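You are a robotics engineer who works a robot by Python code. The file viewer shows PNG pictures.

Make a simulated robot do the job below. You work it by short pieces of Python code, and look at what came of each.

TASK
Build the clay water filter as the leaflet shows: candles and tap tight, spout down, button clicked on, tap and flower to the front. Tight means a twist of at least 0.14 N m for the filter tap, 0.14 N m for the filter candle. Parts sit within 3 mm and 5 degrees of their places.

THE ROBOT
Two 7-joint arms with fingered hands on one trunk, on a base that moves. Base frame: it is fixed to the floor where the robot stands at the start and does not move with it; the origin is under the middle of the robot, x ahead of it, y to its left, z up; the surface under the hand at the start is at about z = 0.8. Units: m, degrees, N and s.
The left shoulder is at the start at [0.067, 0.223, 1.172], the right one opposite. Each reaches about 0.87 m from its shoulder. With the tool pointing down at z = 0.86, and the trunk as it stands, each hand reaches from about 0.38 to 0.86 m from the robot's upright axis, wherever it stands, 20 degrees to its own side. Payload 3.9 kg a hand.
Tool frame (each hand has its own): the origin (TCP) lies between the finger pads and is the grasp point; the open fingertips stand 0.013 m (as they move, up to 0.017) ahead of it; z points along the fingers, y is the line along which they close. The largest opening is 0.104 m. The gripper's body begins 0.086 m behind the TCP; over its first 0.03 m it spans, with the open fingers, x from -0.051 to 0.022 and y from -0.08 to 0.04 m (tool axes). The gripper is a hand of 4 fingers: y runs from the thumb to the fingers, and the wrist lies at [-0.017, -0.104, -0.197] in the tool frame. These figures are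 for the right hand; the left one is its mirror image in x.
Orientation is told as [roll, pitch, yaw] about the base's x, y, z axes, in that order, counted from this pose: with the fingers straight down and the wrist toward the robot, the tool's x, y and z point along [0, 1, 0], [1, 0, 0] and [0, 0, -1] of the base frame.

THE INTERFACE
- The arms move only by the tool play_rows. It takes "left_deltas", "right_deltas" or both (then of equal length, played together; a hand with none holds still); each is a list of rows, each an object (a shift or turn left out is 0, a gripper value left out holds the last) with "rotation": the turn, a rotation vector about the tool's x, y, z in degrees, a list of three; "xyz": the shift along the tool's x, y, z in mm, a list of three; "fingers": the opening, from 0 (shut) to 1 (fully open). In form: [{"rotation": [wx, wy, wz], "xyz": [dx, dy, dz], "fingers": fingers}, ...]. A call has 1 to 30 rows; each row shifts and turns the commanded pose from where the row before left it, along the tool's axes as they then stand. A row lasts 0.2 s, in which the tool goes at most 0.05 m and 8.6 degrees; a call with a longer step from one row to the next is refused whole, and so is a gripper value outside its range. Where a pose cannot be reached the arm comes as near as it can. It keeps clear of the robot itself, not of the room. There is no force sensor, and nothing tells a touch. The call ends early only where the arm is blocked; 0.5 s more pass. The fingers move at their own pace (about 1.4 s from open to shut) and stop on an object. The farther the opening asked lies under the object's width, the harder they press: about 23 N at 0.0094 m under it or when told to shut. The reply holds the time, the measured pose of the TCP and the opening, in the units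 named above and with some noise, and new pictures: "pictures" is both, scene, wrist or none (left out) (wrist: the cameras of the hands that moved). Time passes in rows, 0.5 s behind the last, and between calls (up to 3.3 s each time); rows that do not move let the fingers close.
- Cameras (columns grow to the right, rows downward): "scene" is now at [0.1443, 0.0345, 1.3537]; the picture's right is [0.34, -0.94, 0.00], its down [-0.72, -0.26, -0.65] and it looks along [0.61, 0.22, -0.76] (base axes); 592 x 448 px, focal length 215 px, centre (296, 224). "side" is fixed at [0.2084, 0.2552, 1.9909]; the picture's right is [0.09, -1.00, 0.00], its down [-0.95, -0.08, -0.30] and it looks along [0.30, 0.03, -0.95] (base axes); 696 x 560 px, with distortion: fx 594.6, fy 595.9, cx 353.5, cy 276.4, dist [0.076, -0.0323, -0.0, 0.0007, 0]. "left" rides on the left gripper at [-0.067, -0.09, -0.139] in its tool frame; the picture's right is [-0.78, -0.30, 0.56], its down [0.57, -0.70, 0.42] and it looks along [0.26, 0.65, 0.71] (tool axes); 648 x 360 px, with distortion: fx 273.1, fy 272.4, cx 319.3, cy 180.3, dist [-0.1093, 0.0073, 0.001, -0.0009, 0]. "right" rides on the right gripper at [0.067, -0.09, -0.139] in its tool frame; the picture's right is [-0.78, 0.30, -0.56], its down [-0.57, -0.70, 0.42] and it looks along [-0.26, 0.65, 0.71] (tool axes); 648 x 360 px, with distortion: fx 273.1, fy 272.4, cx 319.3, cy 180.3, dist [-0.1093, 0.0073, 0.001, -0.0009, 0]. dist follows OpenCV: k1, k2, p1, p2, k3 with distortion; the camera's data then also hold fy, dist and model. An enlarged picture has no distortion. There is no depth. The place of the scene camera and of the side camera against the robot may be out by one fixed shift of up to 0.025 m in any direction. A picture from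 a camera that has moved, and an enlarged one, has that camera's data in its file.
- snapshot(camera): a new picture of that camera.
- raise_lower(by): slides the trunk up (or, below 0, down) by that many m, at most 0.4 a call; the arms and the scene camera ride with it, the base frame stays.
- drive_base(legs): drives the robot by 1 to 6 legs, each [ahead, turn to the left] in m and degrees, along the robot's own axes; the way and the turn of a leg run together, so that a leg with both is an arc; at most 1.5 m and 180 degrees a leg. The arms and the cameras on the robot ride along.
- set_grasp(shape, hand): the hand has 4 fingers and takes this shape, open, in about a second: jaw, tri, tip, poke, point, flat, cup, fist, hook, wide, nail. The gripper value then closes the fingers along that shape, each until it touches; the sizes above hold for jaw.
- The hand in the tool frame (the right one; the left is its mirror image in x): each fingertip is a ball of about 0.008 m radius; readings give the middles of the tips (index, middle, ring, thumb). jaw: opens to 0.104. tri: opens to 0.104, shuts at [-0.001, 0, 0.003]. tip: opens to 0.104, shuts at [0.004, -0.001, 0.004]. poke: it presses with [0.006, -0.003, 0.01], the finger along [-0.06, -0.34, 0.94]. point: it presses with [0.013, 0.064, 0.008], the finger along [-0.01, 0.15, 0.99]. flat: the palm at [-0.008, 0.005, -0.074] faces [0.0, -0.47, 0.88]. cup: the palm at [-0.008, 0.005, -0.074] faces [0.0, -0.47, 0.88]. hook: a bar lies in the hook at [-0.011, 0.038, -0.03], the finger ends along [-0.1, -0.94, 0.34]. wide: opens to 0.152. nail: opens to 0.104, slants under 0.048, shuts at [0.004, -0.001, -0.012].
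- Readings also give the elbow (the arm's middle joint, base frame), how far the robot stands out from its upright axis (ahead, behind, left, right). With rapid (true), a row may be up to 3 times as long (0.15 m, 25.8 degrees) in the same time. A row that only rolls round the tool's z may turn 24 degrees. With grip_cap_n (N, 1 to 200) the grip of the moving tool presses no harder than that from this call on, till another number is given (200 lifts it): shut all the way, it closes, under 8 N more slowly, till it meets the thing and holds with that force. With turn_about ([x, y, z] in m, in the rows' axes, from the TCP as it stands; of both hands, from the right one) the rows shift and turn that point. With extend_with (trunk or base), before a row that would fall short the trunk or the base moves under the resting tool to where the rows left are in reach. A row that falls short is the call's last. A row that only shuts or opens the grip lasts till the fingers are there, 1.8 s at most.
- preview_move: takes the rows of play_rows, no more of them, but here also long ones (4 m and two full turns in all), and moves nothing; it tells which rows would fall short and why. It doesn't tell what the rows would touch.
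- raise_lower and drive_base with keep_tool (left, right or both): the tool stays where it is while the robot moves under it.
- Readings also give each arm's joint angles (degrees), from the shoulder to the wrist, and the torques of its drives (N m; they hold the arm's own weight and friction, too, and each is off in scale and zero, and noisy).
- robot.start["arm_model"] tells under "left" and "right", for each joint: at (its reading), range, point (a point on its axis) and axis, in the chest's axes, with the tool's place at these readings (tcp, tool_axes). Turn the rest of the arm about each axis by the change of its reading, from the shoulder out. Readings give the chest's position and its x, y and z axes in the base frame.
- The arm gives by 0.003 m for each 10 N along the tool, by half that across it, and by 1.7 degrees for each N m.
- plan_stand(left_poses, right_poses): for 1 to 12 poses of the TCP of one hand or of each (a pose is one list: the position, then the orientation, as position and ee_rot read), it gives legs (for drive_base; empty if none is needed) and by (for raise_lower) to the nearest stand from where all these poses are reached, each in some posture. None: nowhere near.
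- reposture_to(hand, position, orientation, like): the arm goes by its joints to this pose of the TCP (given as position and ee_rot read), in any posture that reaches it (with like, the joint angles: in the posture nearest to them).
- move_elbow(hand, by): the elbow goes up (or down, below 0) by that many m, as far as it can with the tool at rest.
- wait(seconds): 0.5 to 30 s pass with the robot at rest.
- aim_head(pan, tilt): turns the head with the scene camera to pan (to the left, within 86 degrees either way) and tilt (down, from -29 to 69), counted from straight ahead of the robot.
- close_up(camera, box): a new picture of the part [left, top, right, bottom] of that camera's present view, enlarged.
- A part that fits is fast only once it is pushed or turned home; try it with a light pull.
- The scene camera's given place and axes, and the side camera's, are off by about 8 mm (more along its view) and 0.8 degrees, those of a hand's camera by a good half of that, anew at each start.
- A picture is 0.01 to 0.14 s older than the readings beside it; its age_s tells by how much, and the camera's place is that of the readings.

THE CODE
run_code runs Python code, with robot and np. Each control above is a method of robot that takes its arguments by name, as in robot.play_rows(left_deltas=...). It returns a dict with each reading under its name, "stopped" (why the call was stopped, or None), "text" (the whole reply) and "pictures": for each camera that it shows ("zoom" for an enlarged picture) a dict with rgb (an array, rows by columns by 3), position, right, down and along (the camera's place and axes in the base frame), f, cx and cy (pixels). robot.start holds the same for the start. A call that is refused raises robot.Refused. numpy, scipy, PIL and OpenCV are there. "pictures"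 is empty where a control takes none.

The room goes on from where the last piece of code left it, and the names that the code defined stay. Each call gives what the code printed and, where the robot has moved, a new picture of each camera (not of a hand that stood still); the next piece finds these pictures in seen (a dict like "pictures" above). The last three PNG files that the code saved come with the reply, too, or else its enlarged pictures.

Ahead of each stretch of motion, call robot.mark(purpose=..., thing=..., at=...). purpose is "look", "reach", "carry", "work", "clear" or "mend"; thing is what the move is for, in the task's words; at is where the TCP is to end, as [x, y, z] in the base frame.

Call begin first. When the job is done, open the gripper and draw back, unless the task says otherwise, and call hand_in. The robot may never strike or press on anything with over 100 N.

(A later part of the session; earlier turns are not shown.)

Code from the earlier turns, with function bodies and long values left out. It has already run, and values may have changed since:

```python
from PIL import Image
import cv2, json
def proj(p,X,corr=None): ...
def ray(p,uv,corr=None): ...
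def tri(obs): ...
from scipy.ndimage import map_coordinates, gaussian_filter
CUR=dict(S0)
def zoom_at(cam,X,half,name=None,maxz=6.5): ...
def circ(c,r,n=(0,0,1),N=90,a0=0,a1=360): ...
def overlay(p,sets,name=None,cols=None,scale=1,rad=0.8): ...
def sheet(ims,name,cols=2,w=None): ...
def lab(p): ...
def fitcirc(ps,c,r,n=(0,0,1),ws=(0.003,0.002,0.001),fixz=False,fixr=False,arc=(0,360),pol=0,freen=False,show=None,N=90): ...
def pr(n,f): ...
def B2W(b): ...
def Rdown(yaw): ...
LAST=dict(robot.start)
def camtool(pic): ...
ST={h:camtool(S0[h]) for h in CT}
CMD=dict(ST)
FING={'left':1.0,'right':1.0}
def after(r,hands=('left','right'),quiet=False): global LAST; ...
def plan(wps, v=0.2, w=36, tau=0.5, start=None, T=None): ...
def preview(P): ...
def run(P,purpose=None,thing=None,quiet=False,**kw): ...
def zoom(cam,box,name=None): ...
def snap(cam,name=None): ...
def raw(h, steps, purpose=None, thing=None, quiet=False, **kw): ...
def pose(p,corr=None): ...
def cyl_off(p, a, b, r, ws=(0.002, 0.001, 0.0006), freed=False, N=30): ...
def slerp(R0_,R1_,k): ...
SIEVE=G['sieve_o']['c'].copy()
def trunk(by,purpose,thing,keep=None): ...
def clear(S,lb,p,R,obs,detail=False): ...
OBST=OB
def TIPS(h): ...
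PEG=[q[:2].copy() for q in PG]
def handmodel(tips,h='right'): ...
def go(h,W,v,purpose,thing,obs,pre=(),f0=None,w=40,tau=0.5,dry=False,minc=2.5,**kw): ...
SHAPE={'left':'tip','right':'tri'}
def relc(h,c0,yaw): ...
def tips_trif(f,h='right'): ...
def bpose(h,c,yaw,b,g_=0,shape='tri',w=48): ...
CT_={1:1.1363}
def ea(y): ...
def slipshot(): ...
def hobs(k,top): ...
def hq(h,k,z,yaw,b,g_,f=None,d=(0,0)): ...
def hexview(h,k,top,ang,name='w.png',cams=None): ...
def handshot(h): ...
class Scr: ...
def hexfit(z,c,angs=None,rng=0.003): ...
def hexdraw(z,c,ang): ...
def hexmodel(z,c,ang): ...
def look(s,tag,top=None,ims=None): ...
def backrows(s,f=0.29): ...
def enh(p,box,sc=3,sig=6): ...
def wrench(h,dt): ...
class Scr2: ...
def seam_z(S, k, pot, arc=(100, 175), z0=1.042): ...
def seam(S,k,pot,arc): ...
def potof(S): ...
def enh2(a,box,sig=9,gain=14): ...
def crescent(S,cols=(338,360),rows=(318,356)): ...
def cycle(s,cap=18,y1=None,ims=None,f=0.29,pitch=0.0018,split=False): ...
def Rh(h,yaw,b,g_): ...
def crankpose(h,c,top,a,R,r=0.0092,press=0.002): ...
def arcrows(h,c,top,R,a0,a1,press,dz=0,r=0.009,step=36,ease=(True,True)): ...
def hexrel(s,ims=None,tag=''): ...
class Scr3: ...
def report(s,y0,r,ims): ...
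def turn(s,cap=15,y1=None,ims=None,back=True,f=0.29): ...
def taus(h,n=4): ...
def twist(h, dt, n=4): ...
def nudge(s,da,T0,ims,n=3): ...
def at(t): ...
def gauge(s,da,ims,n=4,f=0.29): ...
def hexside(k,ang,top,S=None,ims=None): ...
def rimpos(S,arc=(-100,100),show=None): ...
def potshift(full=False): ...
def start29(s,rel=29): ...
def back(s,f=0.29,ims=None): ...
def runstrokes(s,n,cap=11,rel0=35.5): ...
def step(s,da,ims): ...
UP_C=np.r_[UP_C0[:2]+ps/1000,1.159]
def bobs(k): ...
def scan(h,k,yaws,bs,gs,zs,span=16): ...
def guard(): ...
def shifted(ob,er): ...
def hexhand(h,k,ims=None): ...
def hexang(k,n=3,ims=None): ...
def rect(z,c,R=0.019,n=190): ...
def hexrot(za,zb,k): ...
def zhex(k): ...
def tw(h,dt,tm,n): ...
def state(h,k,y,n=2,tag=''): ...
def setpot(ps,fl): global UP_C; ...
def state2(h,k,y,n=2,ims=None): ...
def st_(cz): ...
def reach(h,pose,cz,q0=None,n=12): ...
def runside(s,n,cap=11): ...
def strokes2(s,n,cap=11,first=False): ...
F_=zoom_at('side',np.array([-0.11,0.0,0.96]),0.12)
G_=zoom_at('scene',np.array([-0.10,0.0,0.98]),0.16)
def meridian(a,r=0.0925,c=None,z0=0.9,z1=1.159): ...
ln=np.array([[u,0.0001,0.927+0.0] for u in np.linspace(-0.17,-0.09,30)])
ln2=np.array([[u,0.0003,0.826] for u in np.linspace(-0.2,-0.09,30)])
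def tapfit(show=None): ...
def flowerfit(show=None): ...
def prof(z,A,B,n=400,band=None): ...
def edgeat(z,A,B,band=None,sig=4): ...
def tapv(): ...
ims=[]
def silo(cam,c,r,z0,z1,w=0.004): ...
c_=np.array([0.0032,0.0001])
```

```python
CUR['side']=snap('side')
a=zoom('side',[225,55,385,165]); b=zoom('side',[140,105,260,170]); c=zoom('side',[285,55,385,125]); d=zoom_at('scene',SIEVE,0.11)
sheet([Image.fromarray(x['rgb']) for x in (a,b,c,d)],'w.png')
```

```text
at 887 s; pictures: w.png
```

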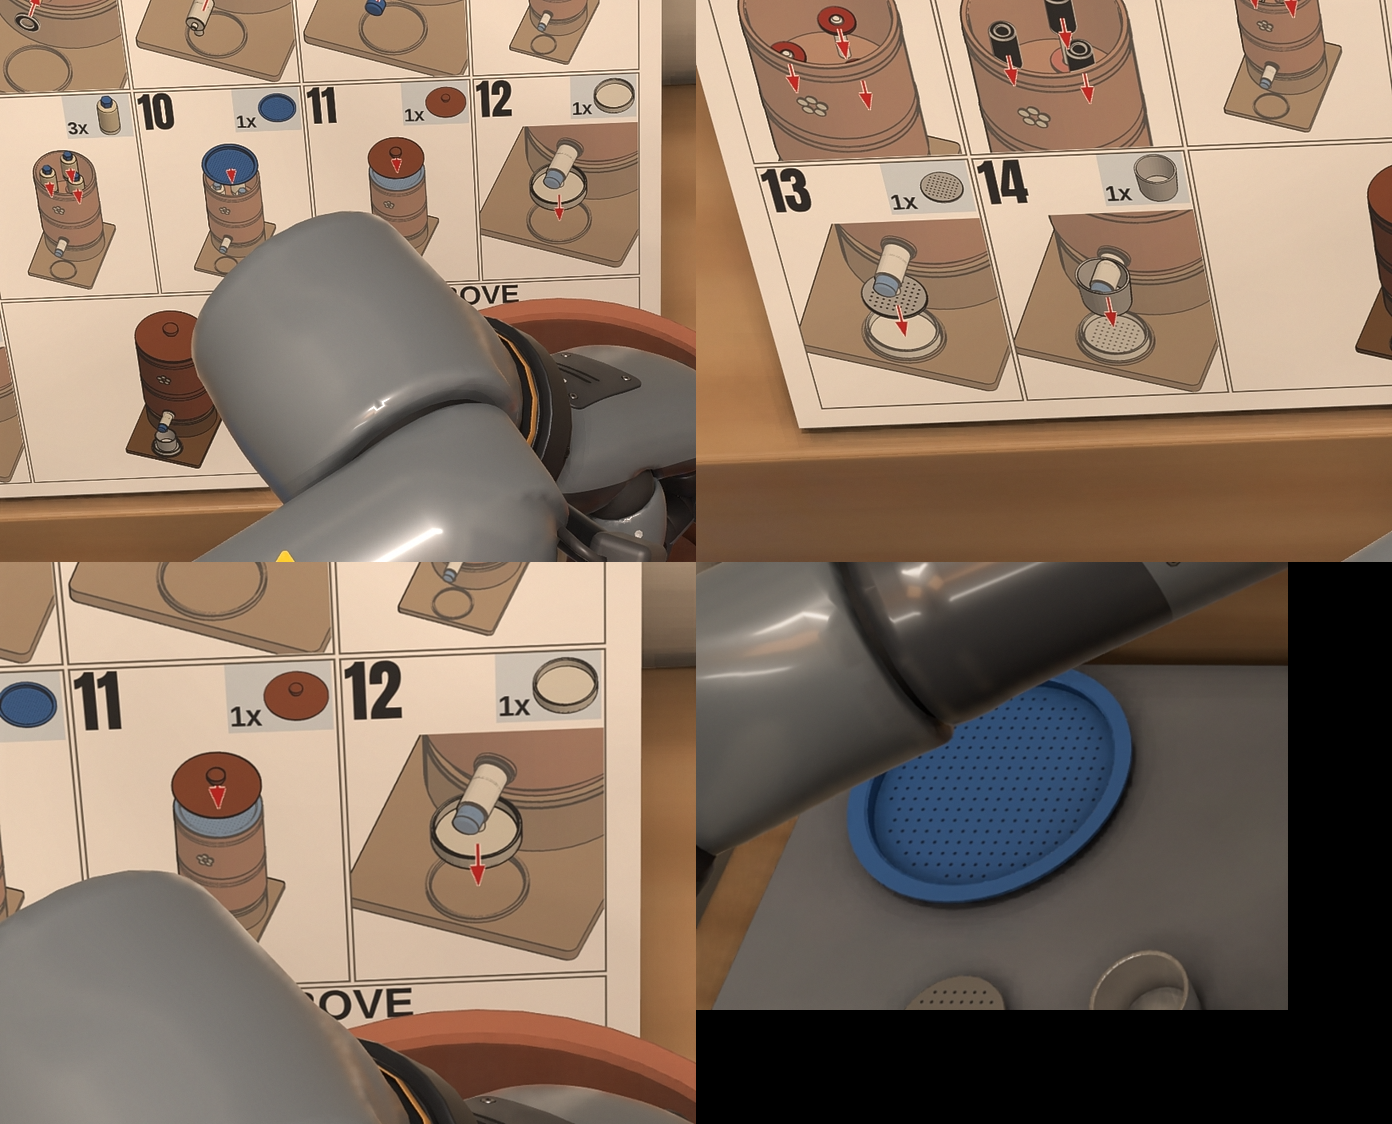

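```python
def rebase(h,n=4):
    ps_=[camtool(snap(h))[0] for i in range(n)]; p_=np.mean(ps_,0); print(h,'rebase',((p_-CMD[h][0])*1000).round(1),(np.std(ps_,0)*1000).round(2)); CMD[h]=(p_,CMD[h][1])
rebase('left'); rebase('right')
def svp(c,yaw,dz=0,g=2,b=0,f=None,rr=0.0844):
    e1,_=ea(yaw); return (*bpose('left',np.array(c)-rr*e1+[0,0,-0.0015+dz],yaw,b,g),f)
for cz in (1.27,1.30,1.33):
    for yaw in (0,-15,-30):
        a=reach('left',svp(SIEVE,yaw)[:2],cz,n=24); c=reach('left',svp([0.004,0.001,1.162],yaw-25)[:2],cz)
        print(cz,yaw,'pick',np.degrees(a[0]).round(0),'%.3f'%a[1],a[2].round(2),'| place',np.degrees(c[0]).round(0),'%.3f'%c[1],c[2].round(2))
So,lo=handmodel(tips_trif(0.3,'left'),'left')
for yaw in (0,-15,-30): print(yaw,[(k,)+tuple(map(str,clear(So,lo,*svp(SIEVE,yaw)[:2],{k:OBST[k]},True)[::2])) for k in ('lwall','grid','cup','shelf','mat')])
```

```text
left rebase [3.7 0.7 9.5] [0. 0. 0.]
right rebase [0.1 3.6 0.2] [0. 0. 0.]
1.27 0 pick [  6.  75. -38.  96.  46. -29.  36.] 0.000 [-0.47  0.49  1.18] | place [ 60.  54. -44. 129.  60. -87.  53.] 0.000 [-0.28  0.4   1.23]
1.27 -15 pick [ 12.  77. -40.  90.  80. -27.  -6.] 0.000 [-0.46  0.49  1.19] | place [ 57.  58. -40. 126.  70. -79.  33.] 0.000 [-0.29  0.41  1.23]
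1.27 -30 pick [ 16.  70. -31.  76. 100. -42. -44.] 0.000 [-0.44  0.48  1.17] | place [ 57.  59. -37. 119.  82. -76.  11.] 0.000 [-0.29  0.42  1.23]
1.3 0 pick [  7.  70. -40.  92.  43. -27.  35.] 0.000 [-0.47  0.48  1.19] | place [ 57.  54. -46. 130.  55. -85.  53.] 0.000 [-0.28  0.4   1.24]
1.3 -15 pick [ 14.  73. -43.  85.  80. -25.  -8.] 0.000 [-0.45  0.49  1.21] | place [ 54.  58. -42. 127.  66. -76.  33.] 0.000 [-0.3   0.42  1.25]
1.3 -30 pick [ 17.  66. -32.  71. 100. -41. -48.] 0.000 [-0.43  0.47  1.18] | place [ 54.  58. -39. 120.  79. -73.  11.] 0.000 [-0.3   0.42  1.25]
1.33 0 pick [  8.  66. -42.  86.  42. -25.  34.] 0.000 [-0.46  0.47  1.2 ] | place [ 53.  53. -48. 130.  50. -83.  53.] 0.000 [-0.29  0.4   1.25]
1.33 -15 pick [ 15.  69. -45.  80.  81. -23. -12.] 0.000 [-0.44  0.48  1.22] | place [ 51.  57. -44. 127.  62. -74.  33.] 0.000 [-0.31  0.42  1.26]
1.33 -30 pick [ 19.  61. -33.  64. 100. -41. -53.] 0.000 [-0.42  0.46  1.2 ] | place [ 51.  58. -41. 120.  76. -70.  10.] 0.000 [-0.31  0.42  1.27]
0 [('lwall', '101.4', 'wrist'), ('grid', '24.8', 'ttip'), ('cup', '104.3', 'cam'), ('shelf', '126.1', 'mPIP'), ('mat', '6.5', 'itip')]
-15 [('lwall', '54.4', 'wrist'), ('grid', '42.0', 'tIP'), ('cup', '131.2', 'cam'), ('shelf', '120.4', 'mPIP'), ('mat', '6.5', 'itip')]
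-30 [('lwall', '11.8', 'wrist'), ('grid', '68.6', 'tIP'), ('cup', '164.3', 'iPIP'), ('shelf', '113.3', 'mPIP'), ('mat', '6.5', 'itip')]
at 887 s; pictures: none, as the robot has not moved
```

```python
h='left'; pl,Rl=CMD[h]; YS=0
W=[(pl+[0,0.001,0.035],Rl),(pl+[-0.004,0.02,0.075],slerp(Rl,svp(SIEVE,-30)[1],0.4)),(np.array([-0.04,0.17,1.205]),svp(SIEVE,-25)[1]),(np.array([-0.05,0.36,1.14]),svp(SIEVE,-8)[1]),svp(SIEVE,YS,0.225)[:2]]
ob={**hobs(2,CT_[2]),'lwall':OBST['lwall'],'leaf':OBST['leaf'],'shelf':OBST['shelf']}; ob.pop('body2')
P=go(h,W,[0.09,0.13,0.22,0.24,0.18],'reach','sieve',ob,w=40,dry=True); guard()
sheet([Image.fromarray(snap('scene')['rgb'])],'w.png')
```

```text
19 every row is in reach (2.8, 'wall', 'iPIP', 0)
   l 0 [ 49.  32. -55.  93.  60. -63.  29.] e 0.0000 elbow [-0.28  0.32  1.32]
   l 8 [ 35.  63. -44. 123.  51. -63.  37.] e 0.0000 elbow [-0.36  0.45  1.37]
   l 16 [  6.  80. -35. 104.  48. -33.  37.] e 0.0000 elbow [-0.48  0.5   1.4 ]
   l 18 [  5.  78. -36. 100.  48. -31.  36.] e 0.0000 elbow [-0.48  0.5   1.4 ]
left worst err 0.0000 margin 19.31
not run
at 887 s; pictures: scene, side, w.png
```

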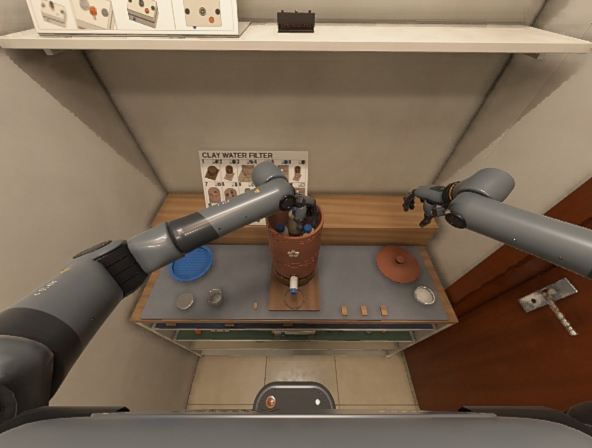

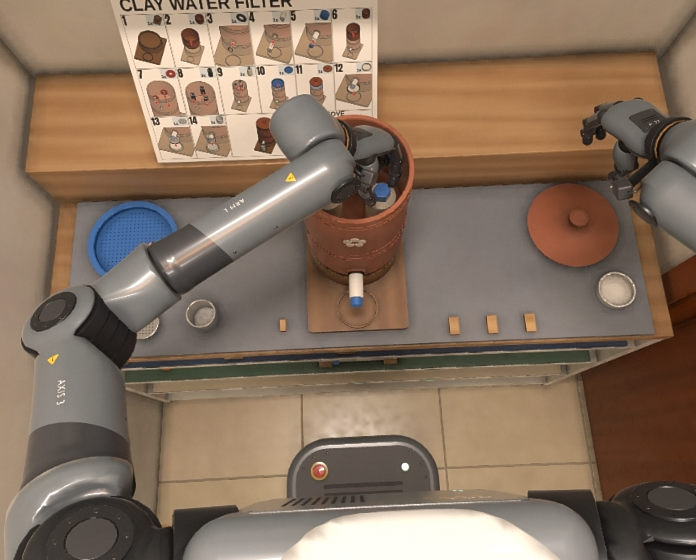

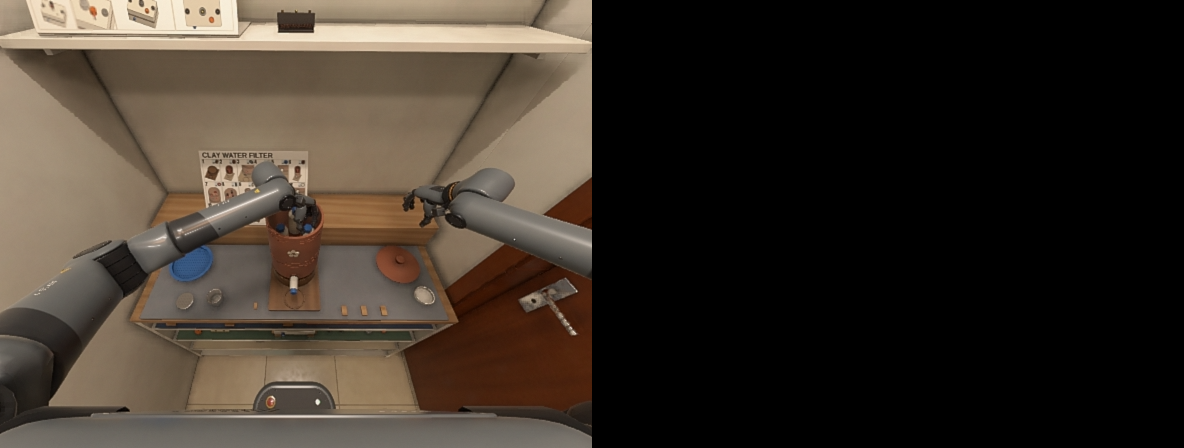

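```python
run(P,'reach','sieve',quiet=True)
r=robot.set_grasp(shape='tri',hand='left'); SHAPE['left']='tri'; FING['left']=1.0; after(r,['left'],quiet=True)
trunk(-0.15,'reach','sieve'); CUR['side']=snap('side'); print(potshift(True)[1:])
ps_=[zoom_at(c_,SIEVE,0.105) for c_ in ('scene','side','left')]
fo=fitcirc(ps_,SIEVE,0.091,ws=(0.003,0.002,0.001),N=150); pr('outer',fo)
fi=fitcirc(ps_,SIEVE,0.0785,ws=(0.002,0.001),N=150); pr('inner',fi)
for p_ in ps_: pr('single',fitcirc([p_],fo['c'],fo['r'],ws=(0.002,0.001),N=150,fixz=True,fixr=True))
sheet([overlay(p_,[circ(fo['c'],fo['r']),circ(fi['c'],fi['r'])]) for p_ in ps_],'w.png')
```

```text
t 894.8 stopped None chest z 1.3164
  left [-0.0548  0.4495  0.9033] z [-0.019 -0.004 -1.   ] y [ 1.    -0.008 -0.019] open 0.1029 | err mm [ 0.1 -2.  -1.9] deg [-0.25  0.08  0.18]
     q [4.9, 78.0, -35.4, 100.6, 47.6, -31.0, 37.2] elbow [-0.476  0.502  1.242] tau [9.43, 11.56, 7.87, 1.37, -0.7, 0.49, 0.19]
  right [-0.0002 -0.3745  1.0149] z [ 0.049 -0.099 -0.994] y [0.963 0.267 0.021] open 0.0521 | err mm [-0.8  1.   1.4] deg [-0.11 -0.28 -0.23]
     q [25.3, 84.6, -43.8, 110.2, 55.9, -39.3, 28.3] elbow [-0.433 -0.501  1.292] tau [13.1, 8.87, 9.02, 1.48, -1.22, 0.51, 0.09]
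(array([0.162 , 1.2722]), (-13.3, -0.0, 0.93), (-3.5, 2.4, 0.99))
outer c [0.0292 0.4524 0.8275] r 0.0911 med 0.08 [137, 115, 49] 
inner c [0.0278 0.4508 0.8282] r 0.0789 med 0.22 [142, 114, 85] 
single c [0.0293 0.4523 0.8275] r 0.0911 med 0.11 [136] 
single c [0.0292 0.4525 0.8275] r 0.0911 med 0.06 [114] 
single c [0.0295 0.4507 0.8275] r 0.0911 med 0.09 [76]
at 895 s; pictures: scene, right, left, side, w.png
```

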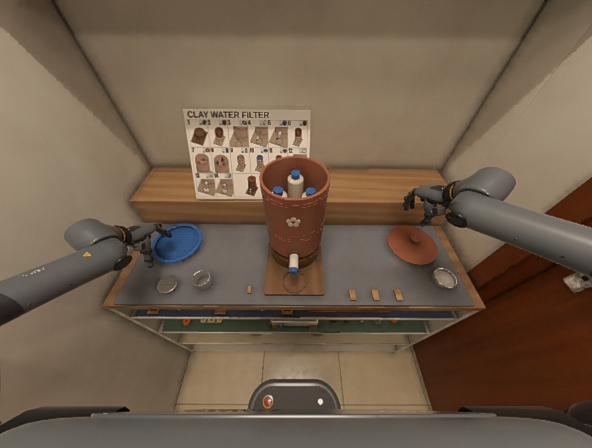

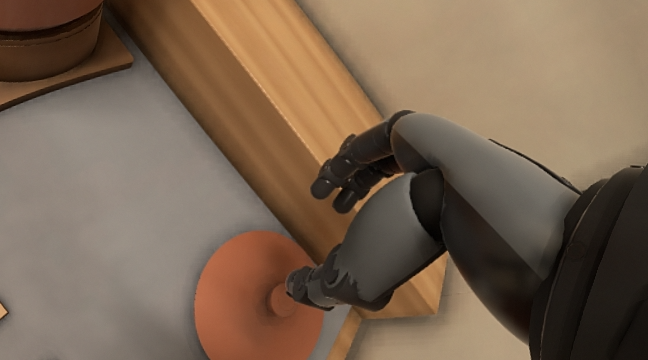

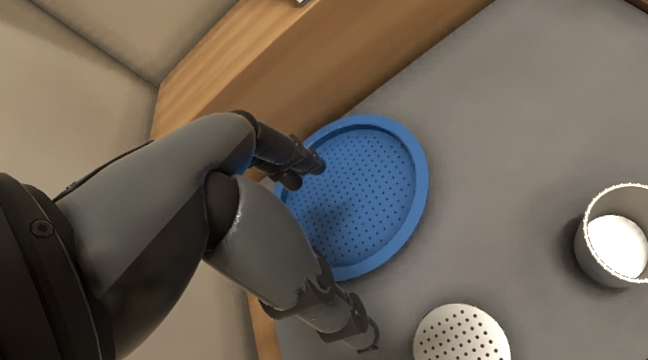

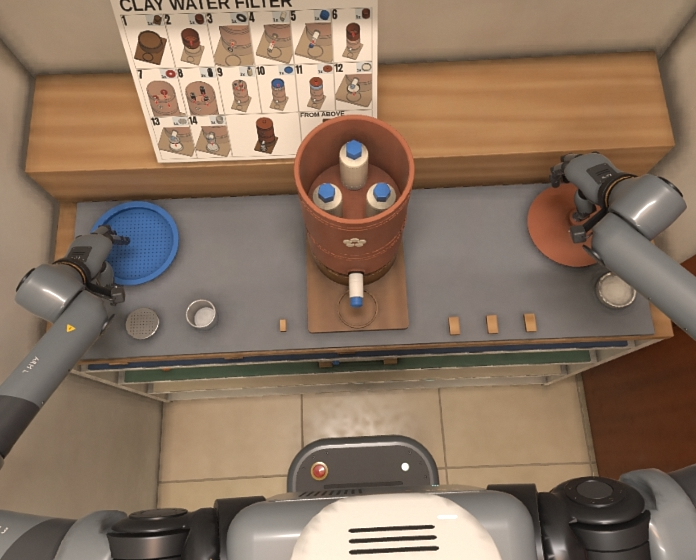

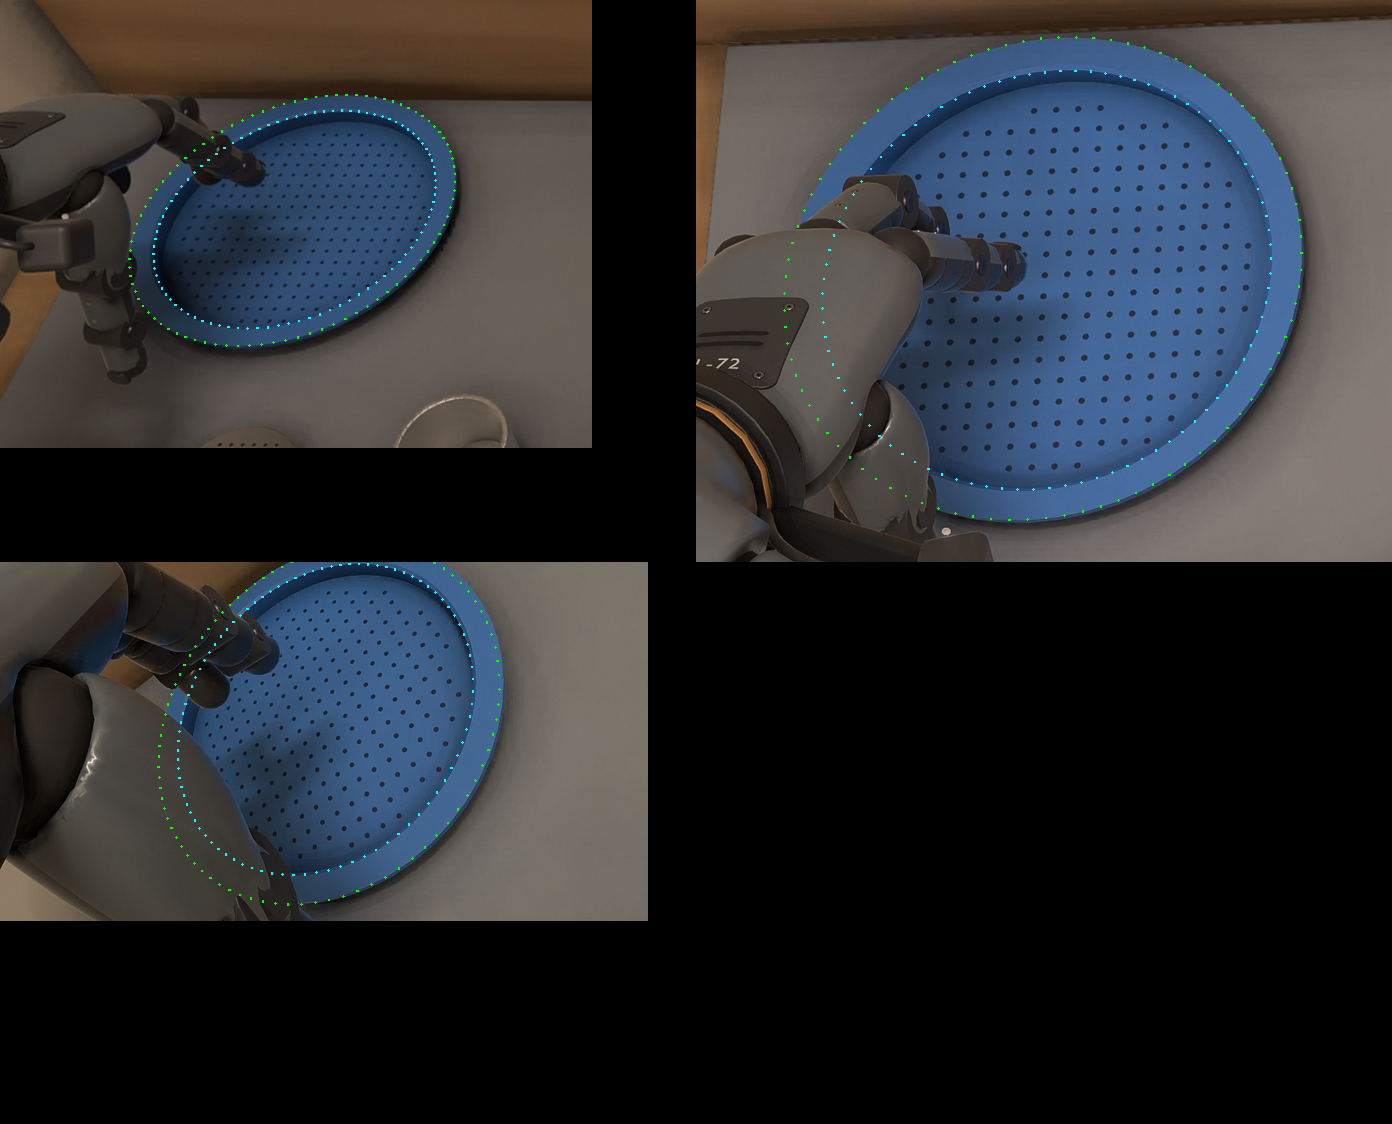

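```python
for k in range(3):
    o=[]
    for cam in ('side','scene'):
        z=zoom_at(cam,np.r_[PEG[k],1.125],0.03,maxz=8); cc,an,sc_,x=hexfit(z,np.r_[PEG[k],1.1309]); o.append((z,proj(z,cc[None])[0])); a_=an
    print(k,tri(o),round(a_,1))
SIEVE=np.array([0.029,0.452,0.8282]); ERL=np.array([0,-0.0004,-0.0017]); cs=SIEVE-ERL
W=[svp(cs,YS,0.035,f=0.42),svp(cs,YS,0.003,f=0.30)]
P=plan({h:W},v=[0.07,0.05]); P={h:[(q[0],q[1],0.30) for q in P[h]]}; print(len(P[h]),preview(P))
run(P,'reach','sieve')
def svfit(c,n=(0,0,1),cams=('left',),ims=None,ws=(0.003,0.0015,0.001),freen=True):
    ps_=[zoom_at(c_,c,0.105) if c_ not in ('left','right') else zoom(c_,[170,40,510,229+60]) for c_ in cams]
    f=fitcirc(ps_,c,0.0911,n=n,ws=ws,fixr=True,freen=freen,N=180)
    if ims is not None: ims+=[overlay(p_,[circ(f['c'],0.0911,f['n']),circ(f['c'],0.0787,f['n']),E]) for p_,E in f['E']]
    return f
ims=[]; f=svfit(SIEVE,ims=ims,freen=False); pr('left',f); relc(h,f['c'],YS); print(TIPS(h).round(1).tolist())
ims+=[Image.fromarray(zoom_at('scene',ST[h][0],0.04)['rgb'])]; sheet(ims,'w.png')
```

```text
0 (array([ 0.0538, -0.001 ,  1.1325]), [np.float64(0.1), np.float64(0.1)]) 1.2
1 (array([-0.0193,  0.0449,  1.1329]), [np.float64(0.1), np.float64(0.1)]) 43.8
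2 (array([-0.0225, -0.0411,  1.1329]), [np.float64(0.1), np.float64(0.1)]) 23.9
10 every row is in reach
t 897.1 stopped None chest z 1.3155
   left joints allow a turn about the tool's z of [10.0, -150.0]
  left [-0.0544  0.4493  0.8327] z [-0.02  -0.004 -1.   ] y [ 1.    -0.008 -0.02 ] open 0.0305 | err mm [ 0.2 -2.7 -1.9] deg [-0.21  0.19  0.16]
     q [6.7, 67.3, -39.4, 89.5, 42.1, -27.1, 34.2] elbow [-0.468  0.483  1.192] tau [9.12, 11.28, 7.38, 2.39, -0.64, 0.6, 0.17]
left c [0.0283 0.4506 0.8293] r 0.0911 med 0.00 [112] 
    i along -58.0 across -11.0 up -1.1  radial 59.0
    m along -59.5 across 9.4 up -1.4  radial 60.3
    r along -87.8 across 28.7 up 57.1  radial 92.4
    t along -106.2 across -0.7 up 0.5  radial 106.2
[[-9.5, 24.9, 4.1], [10.9, 23.2, 4.3], [29.8, -6.4, -53.7], [0.4, -23.4, 3.4]]
at 897 s; pictures: scene, left, side, w.png
```

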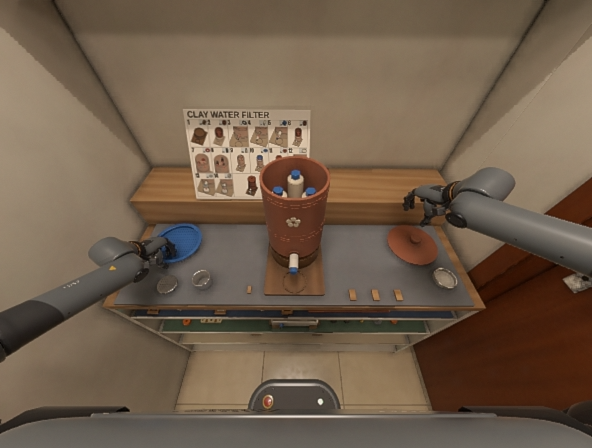

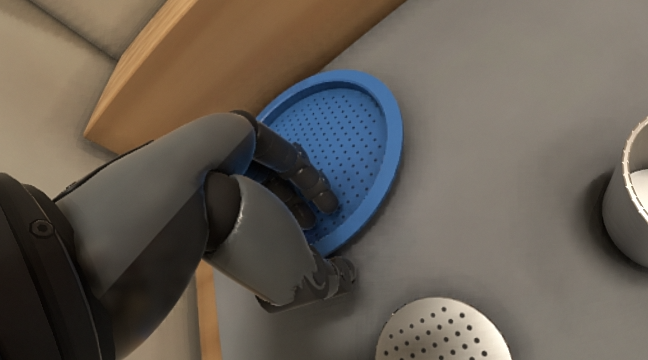

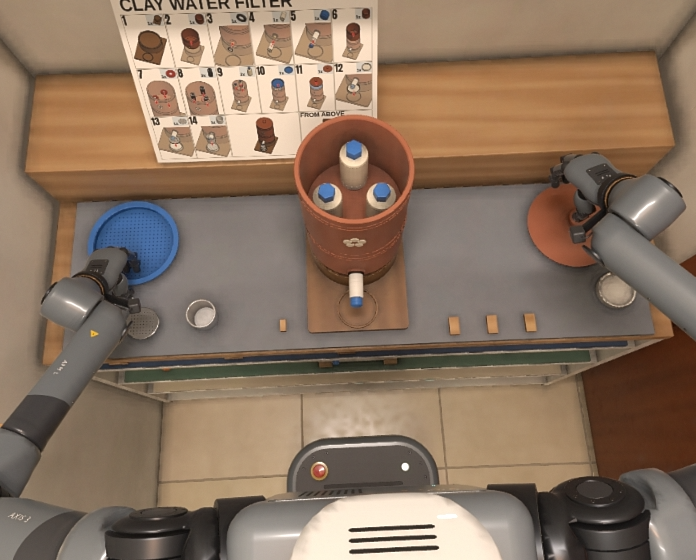

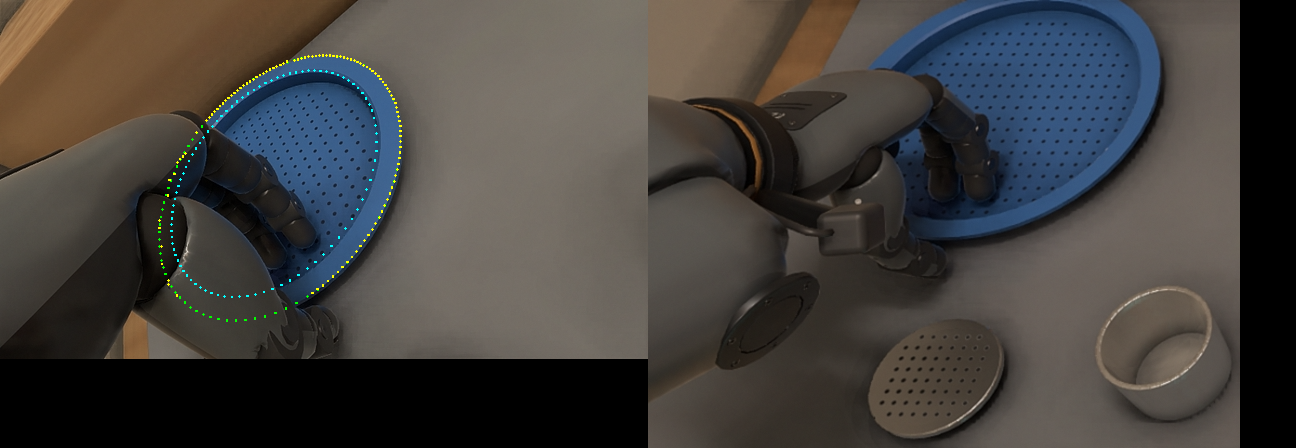

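```python
pg,Rg=CMD[h]; pg=pg+[-0.0015,0.0005,-0.0015]
r=raw(h,[(pg,Rg,None),(None,None,0.0),(None,None,None)],'reach','sieve',quiet=True,grip_cap_n=20)
ims=[]; f=svfit(SIEVE,ims=ims); pr('closed',f); relc(h,f['c'],YS); print(TIPS(h).round(1).tolist(),LAST['left_opening'])
r=raw(h,[(pg+[0,0,z],Rg,None) for z in (0.003,0.009,0.017,0.024,0.028)],'carry','sieve',quiet=True)
ims.append(Image.fromarray(zoom_at('scene',SIEVE+[0,0,0.02],0.11)['rgb'])); ims.append(Image.fromarray(zoom(h,[170,40,510,289])['rgb'])); print(TIPS(h).round(1).tolist(),LAST['left_opening']); sheet(ims,'w.png')
```

```text
closed c [0.0256 0.4516 0.831 ] r 0.0911 med 0.12 [115] [0.0064 0.0027 1.    ]
    i along -75.7 across -9.1 up 2.4  radial 76.3
    m along -73.9 across 8.7 up 2.5  radial 74.4
    r along -85.9 across 28.1 up 62.7  radial 90.4
    t along -85.9 across -2.1 up 4.0  radial 86.0
[[-7.1, 4.7, 2.2], [10.7, 6.4, 2.0], [29.8, -6.7, -58.0], [-0.2, -5.6, 0.8]] 0.0051
[[-6.3, 3.5, 3.7], [10.5, 4.3, 1.2], [29.5, -4.8, -63.8], [0.7, -3.8, 0.2]] 0.0022
at 900 s; pictures: scene, left, side, w.png
```

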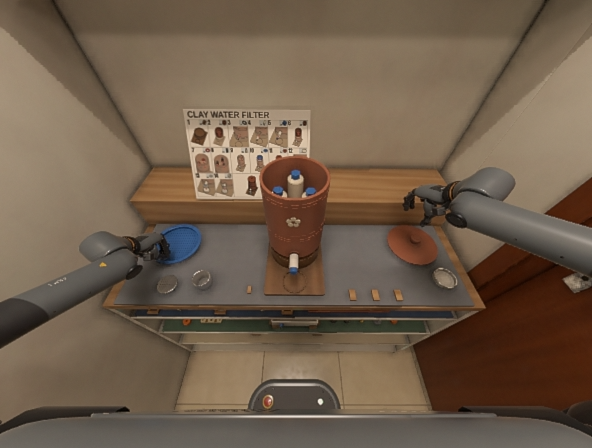

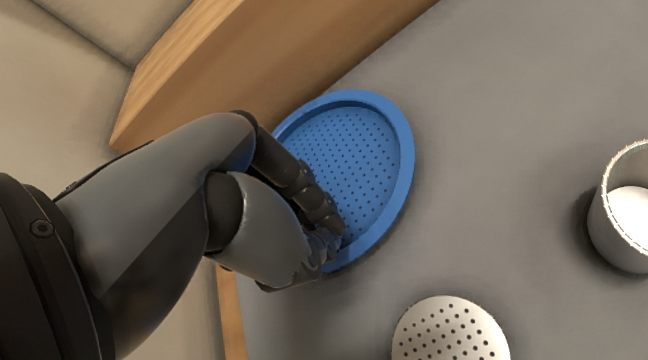

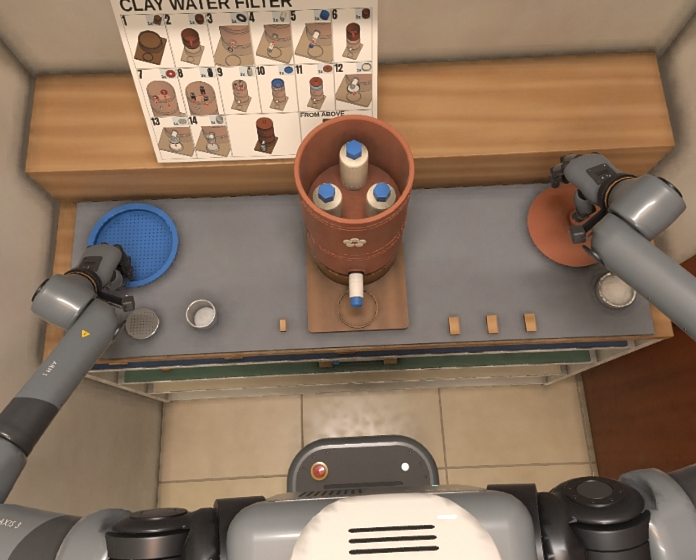

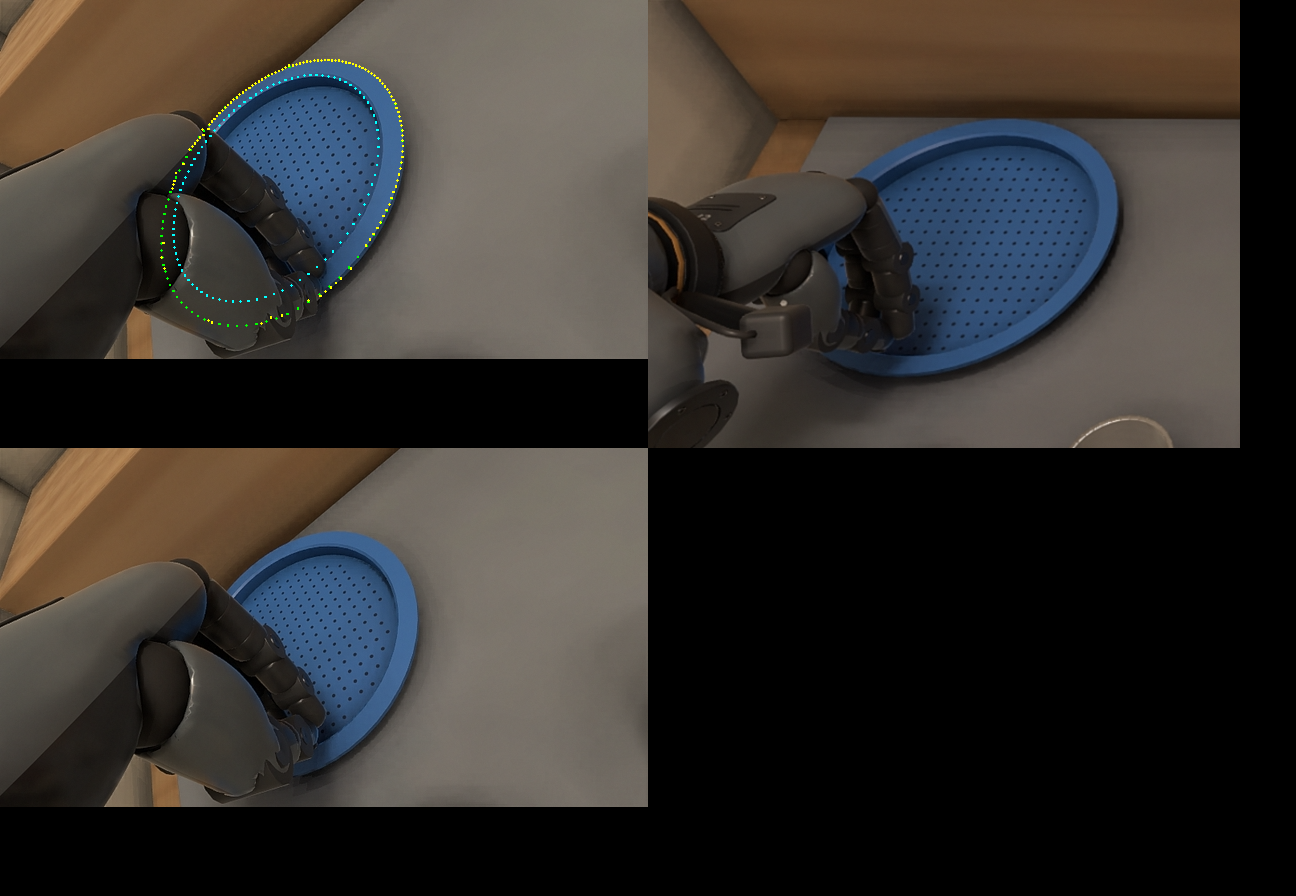

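```python
CUR['side']=snap('side')
c_=np.array([0.026,0.452,0.828]); ps_=[zoom_at(cm,c_,0.105) for cm in ('scene','side')]
fo=fitcirc(ps_,c_,0.091,ws=(0.003,0.002,0.001),N=150,arc=(-80,80)); pr('outer far',fo)
fo=fitcirc(ps_,c_,0.091,ws=(0.003,0.002,0.001),N=150); pr('outer',fo); SIEVE=np.r_[fo['c'][:2],0.8282]
def wallprof(cam,ang):
    e=np.array([np.cos(np.radians(ang)),np.sin(np.radians(ang)),0]); z=zoom_at(cam,SIEVE+e*0.078,0.02,maxz=7) ; return z,e
ims=[]
for cam,ang in (('scene',10),('left',0),('left',-40),('side',20)):
    z,e=wallprof(cam,ang); ims.append(overlay(z,[circ(SIEVE,0.0787,N=240),circ(SIEVE-[0,0,0.013],0.0787,N=240),circ(SIEVE,0.091,N=240)]))
sheet(ims,'w.png')
```

```text
outer far c [0.0248 0.4534 0.8275] r 0.0911 med 0.05 [136, 150] 
outer c [0.0249 0.4535 0.8274] r 0.0911 med 0.10 [118, 121]
at 900 s; pictures: w.png
```

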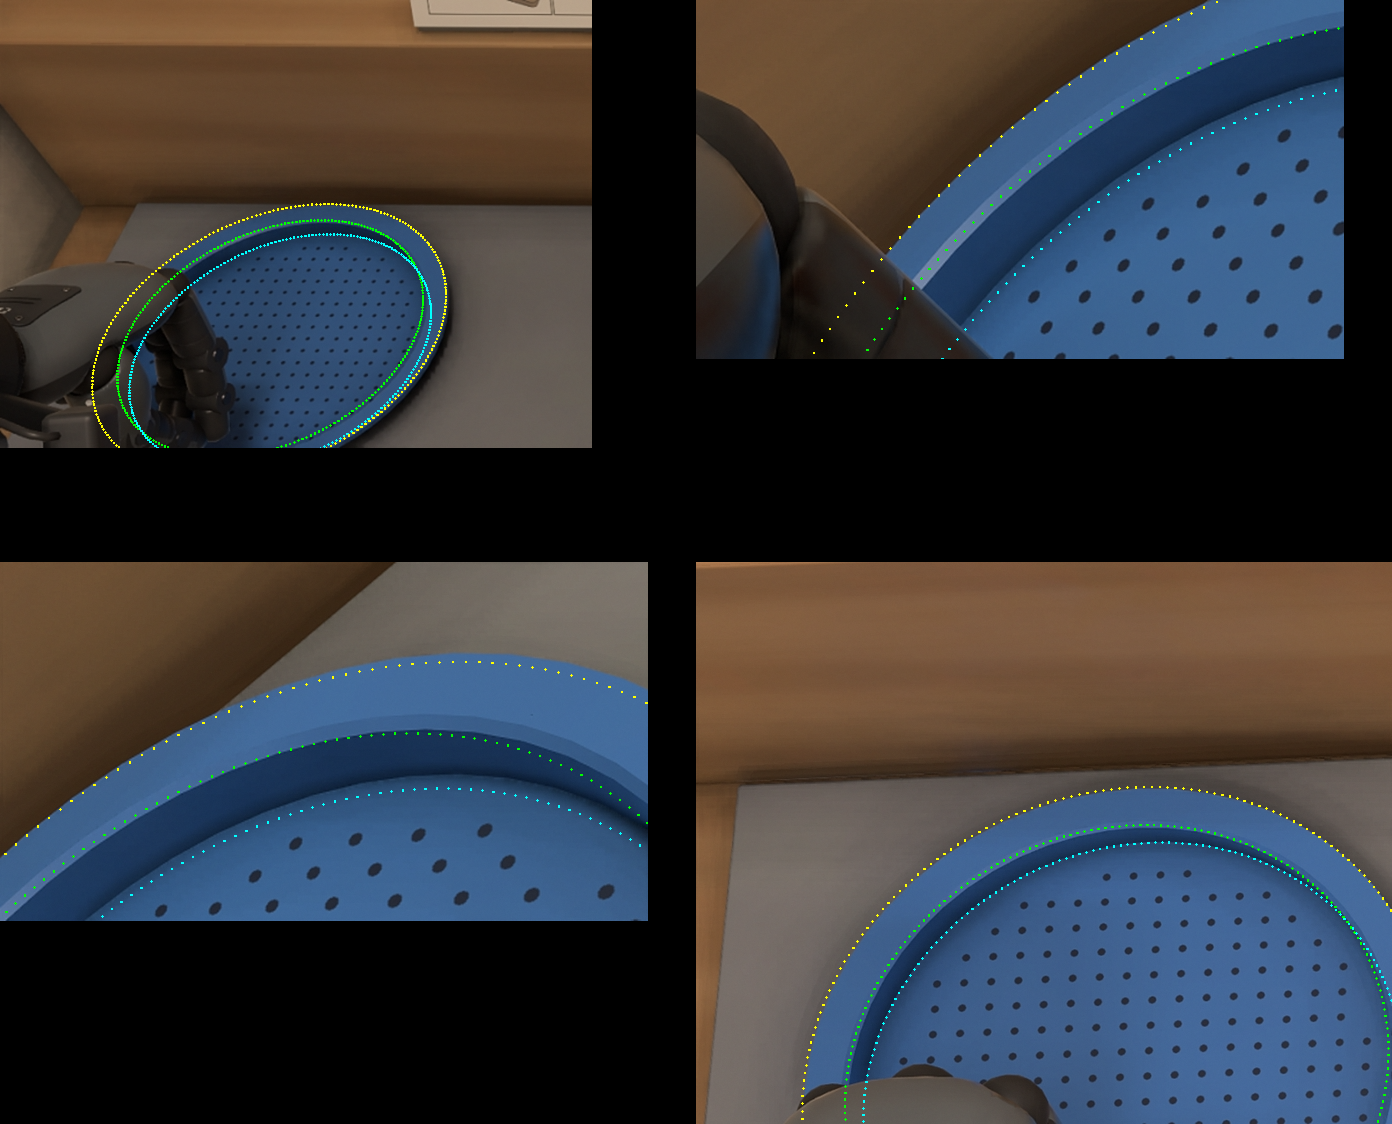

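```python
SIEVE[2]=0.8276
robot.mark(purpose='mend',thing='sieve',at=[float(x) for x in B2W(CMD[h][0])])
r=robot.set_grasp(shape='wide',hand='left'); SHAPE['left']='wide'; FING['left']=1.0; after(r,['left'])
print(TIPS(h).round(1).tolist()); TW1=TIPS(h).copy()
sheet([Image.fromarray(x['rgb']) for x in (zoom_at('scene',ST[h][0],0.12),snap('left'),zoom_at('side',ST[h][0],0.12))],'w.png')
```

```text
t 901.4 stopped None chest z 1.3158
  left [-0.0556  0.45    0.8586] z [-0.02  -0.004 -1.   ] y [ 1.    -0.007 -0.02 ] open 0.1421 | err mm [ 0.5 -2.5 -2.6] deg [-0.23  0.14  0.21]
     q [5.3, 71.3, -37.4, 94.3, 43.6, -28.8, 35.5] elbow [-0.471  0.491  1.21 ] tau [8.79, 11.62, 7.6, 2.36, -0.68, 0.65, 0.17]
[[-15.2, 81.9, -13.2], [10.7, 78.3, -9.4], [37.5, 78.1, -13.4], [-0.5, -80.3, -10.5]]
at 902 s; pictures: scene, left, side, w.png
```

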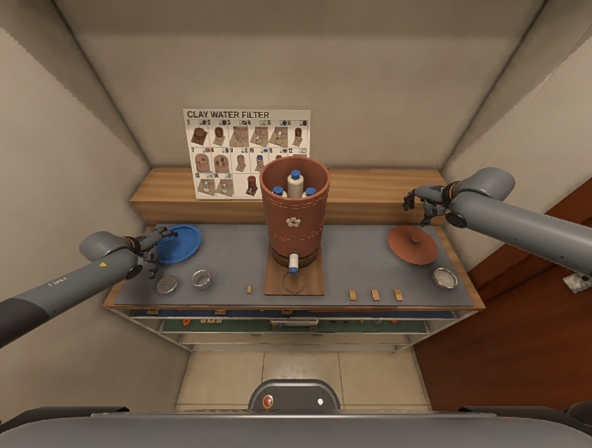

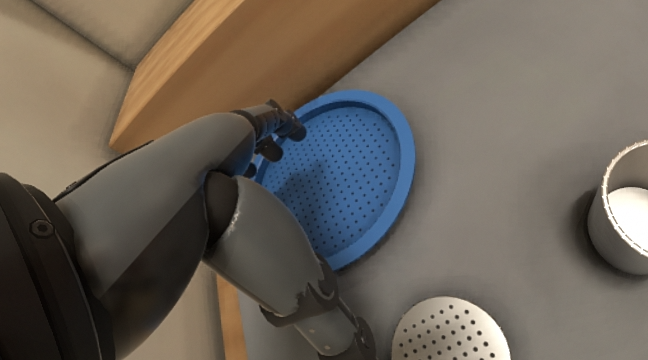

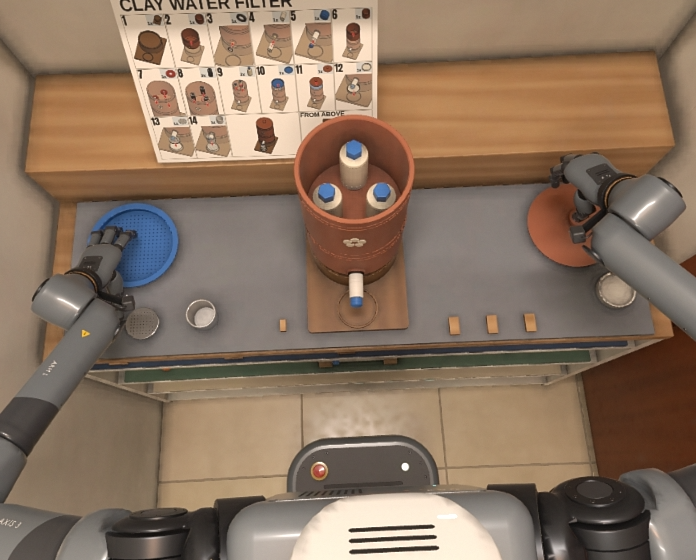

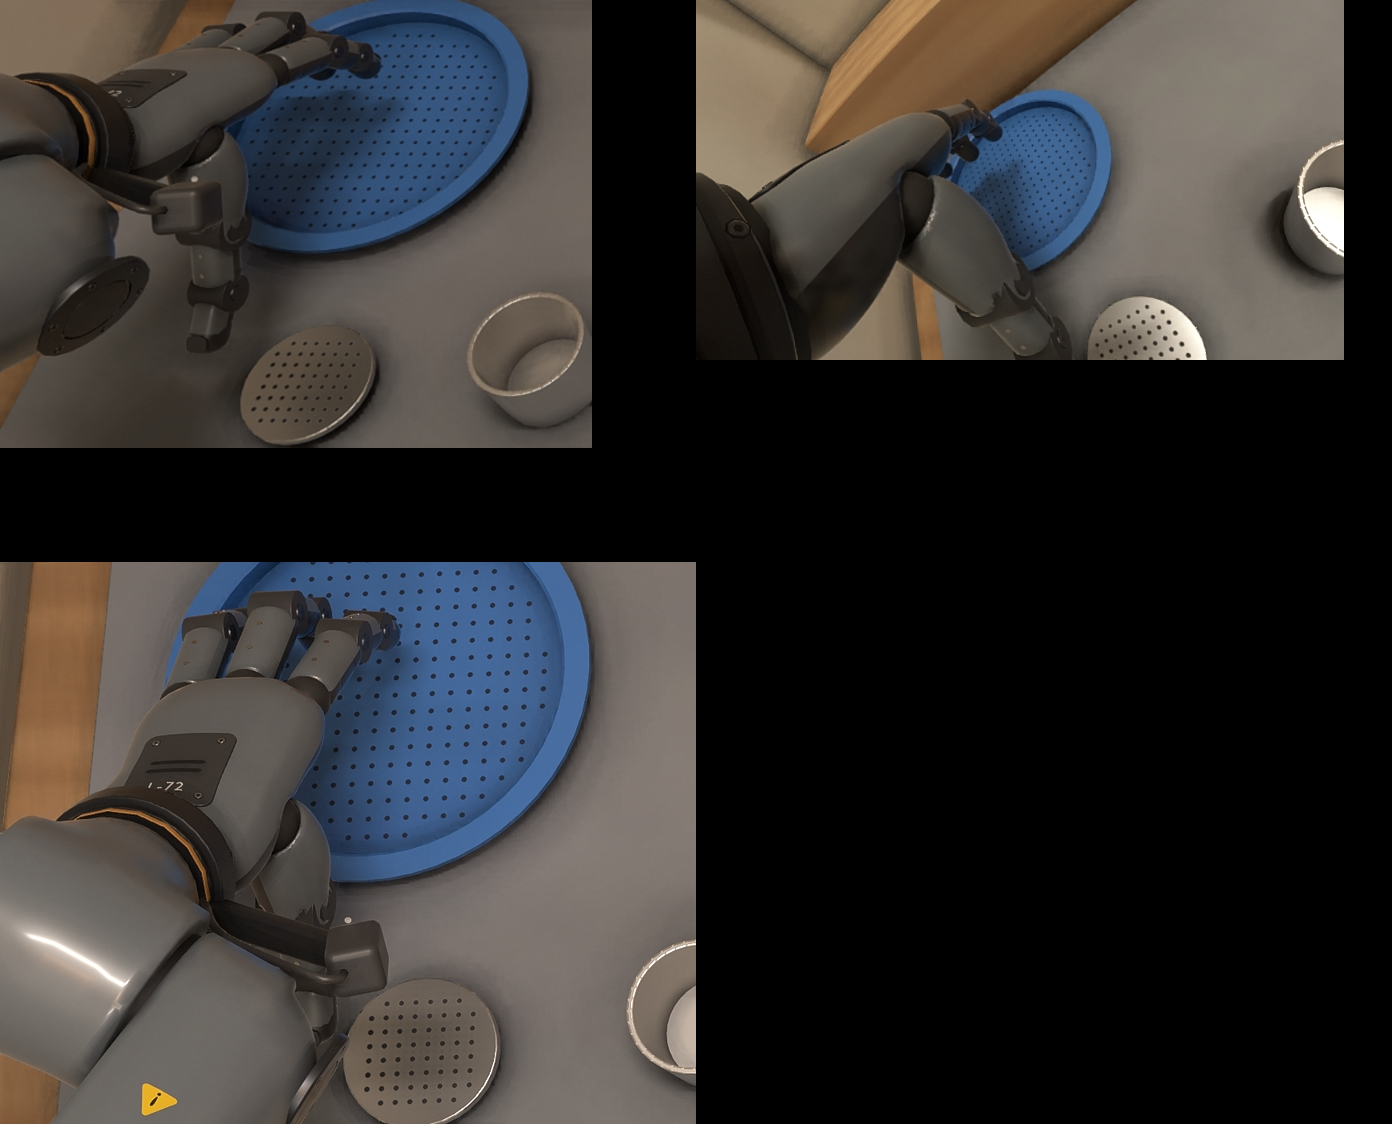

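```python
ERL=np.array([0.0,-0.0005,-0.0022]); cs=SIEVE-ERL
Rw=Rdown(0); pw=cs+[0,0,0.024]-Rw@np.array([0.008,0.0015,0.0])
P=plan({h:[(pw,Rw,0.77)]},v=0.09); P={h:[(q[0],q[1],0.77) for q in P[h]]}; print(len(P[h]),preview(P))
run(P,'mend','sieve'); TW2=TIPS(h).copy(); print(TW2.round(1).tolist())
ims=[]; f=svfit(SIEVE,ims=ims,freen=False,cams=('scene','side')); pr('fix',f); relc(h,SIEVE,0)
sheet([Image.fromarray(x['rgb']) for x in (zoom_at('scene',ST[h][0],0.11),snap('left'),zoom_at('side',ST[h][0],0.11),zoom('left',[200,60,420,190]))],'w.png')
```

```text
7 every row is in reach
t 903.6 stopped None chest z 1.3158
   left joints allow a turn about the tool's z of [10.0, -120.0]
  left [0.0246 0.4445 0.8515] z [-0.001 -0.003 -1.   ] y [ 1.    -0.002 -0.001] open 0.1149 | err mm [ 1.2 -1.5 -2.3] deg [-0.17  0.08 -0.09]
     q [21.1, 60.6, -43.2, 77.6, 49.9, -31.2, 26.0] elbow [-0.407  0.458  1.18 ] tau [11.83, 10.95, 7.48, 2.86, -0.68, 0.66, 0.18]
[[-12.5, 64.1, 0.1], [11.2, 67.0, 0.2], [34.8, 65.8, -3.3], [-0.6, -66.0, -1.6]]
fix c [0.0251 0.4536 0.8272] r 0.0911 med 0.08 [138, 95] 
    i along 63.8 across -21.6 up 23.7  radial 67.3
    m along 66.7 across 2.1 up 23.5  radial 66.7
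    r along 65.5 across 25.7 up 27.0  radial 70.4
    t along -66.3 across -9.5 up 25.5  radial 67.0
at 904 s; pictures: scene, left, side, w.png
```

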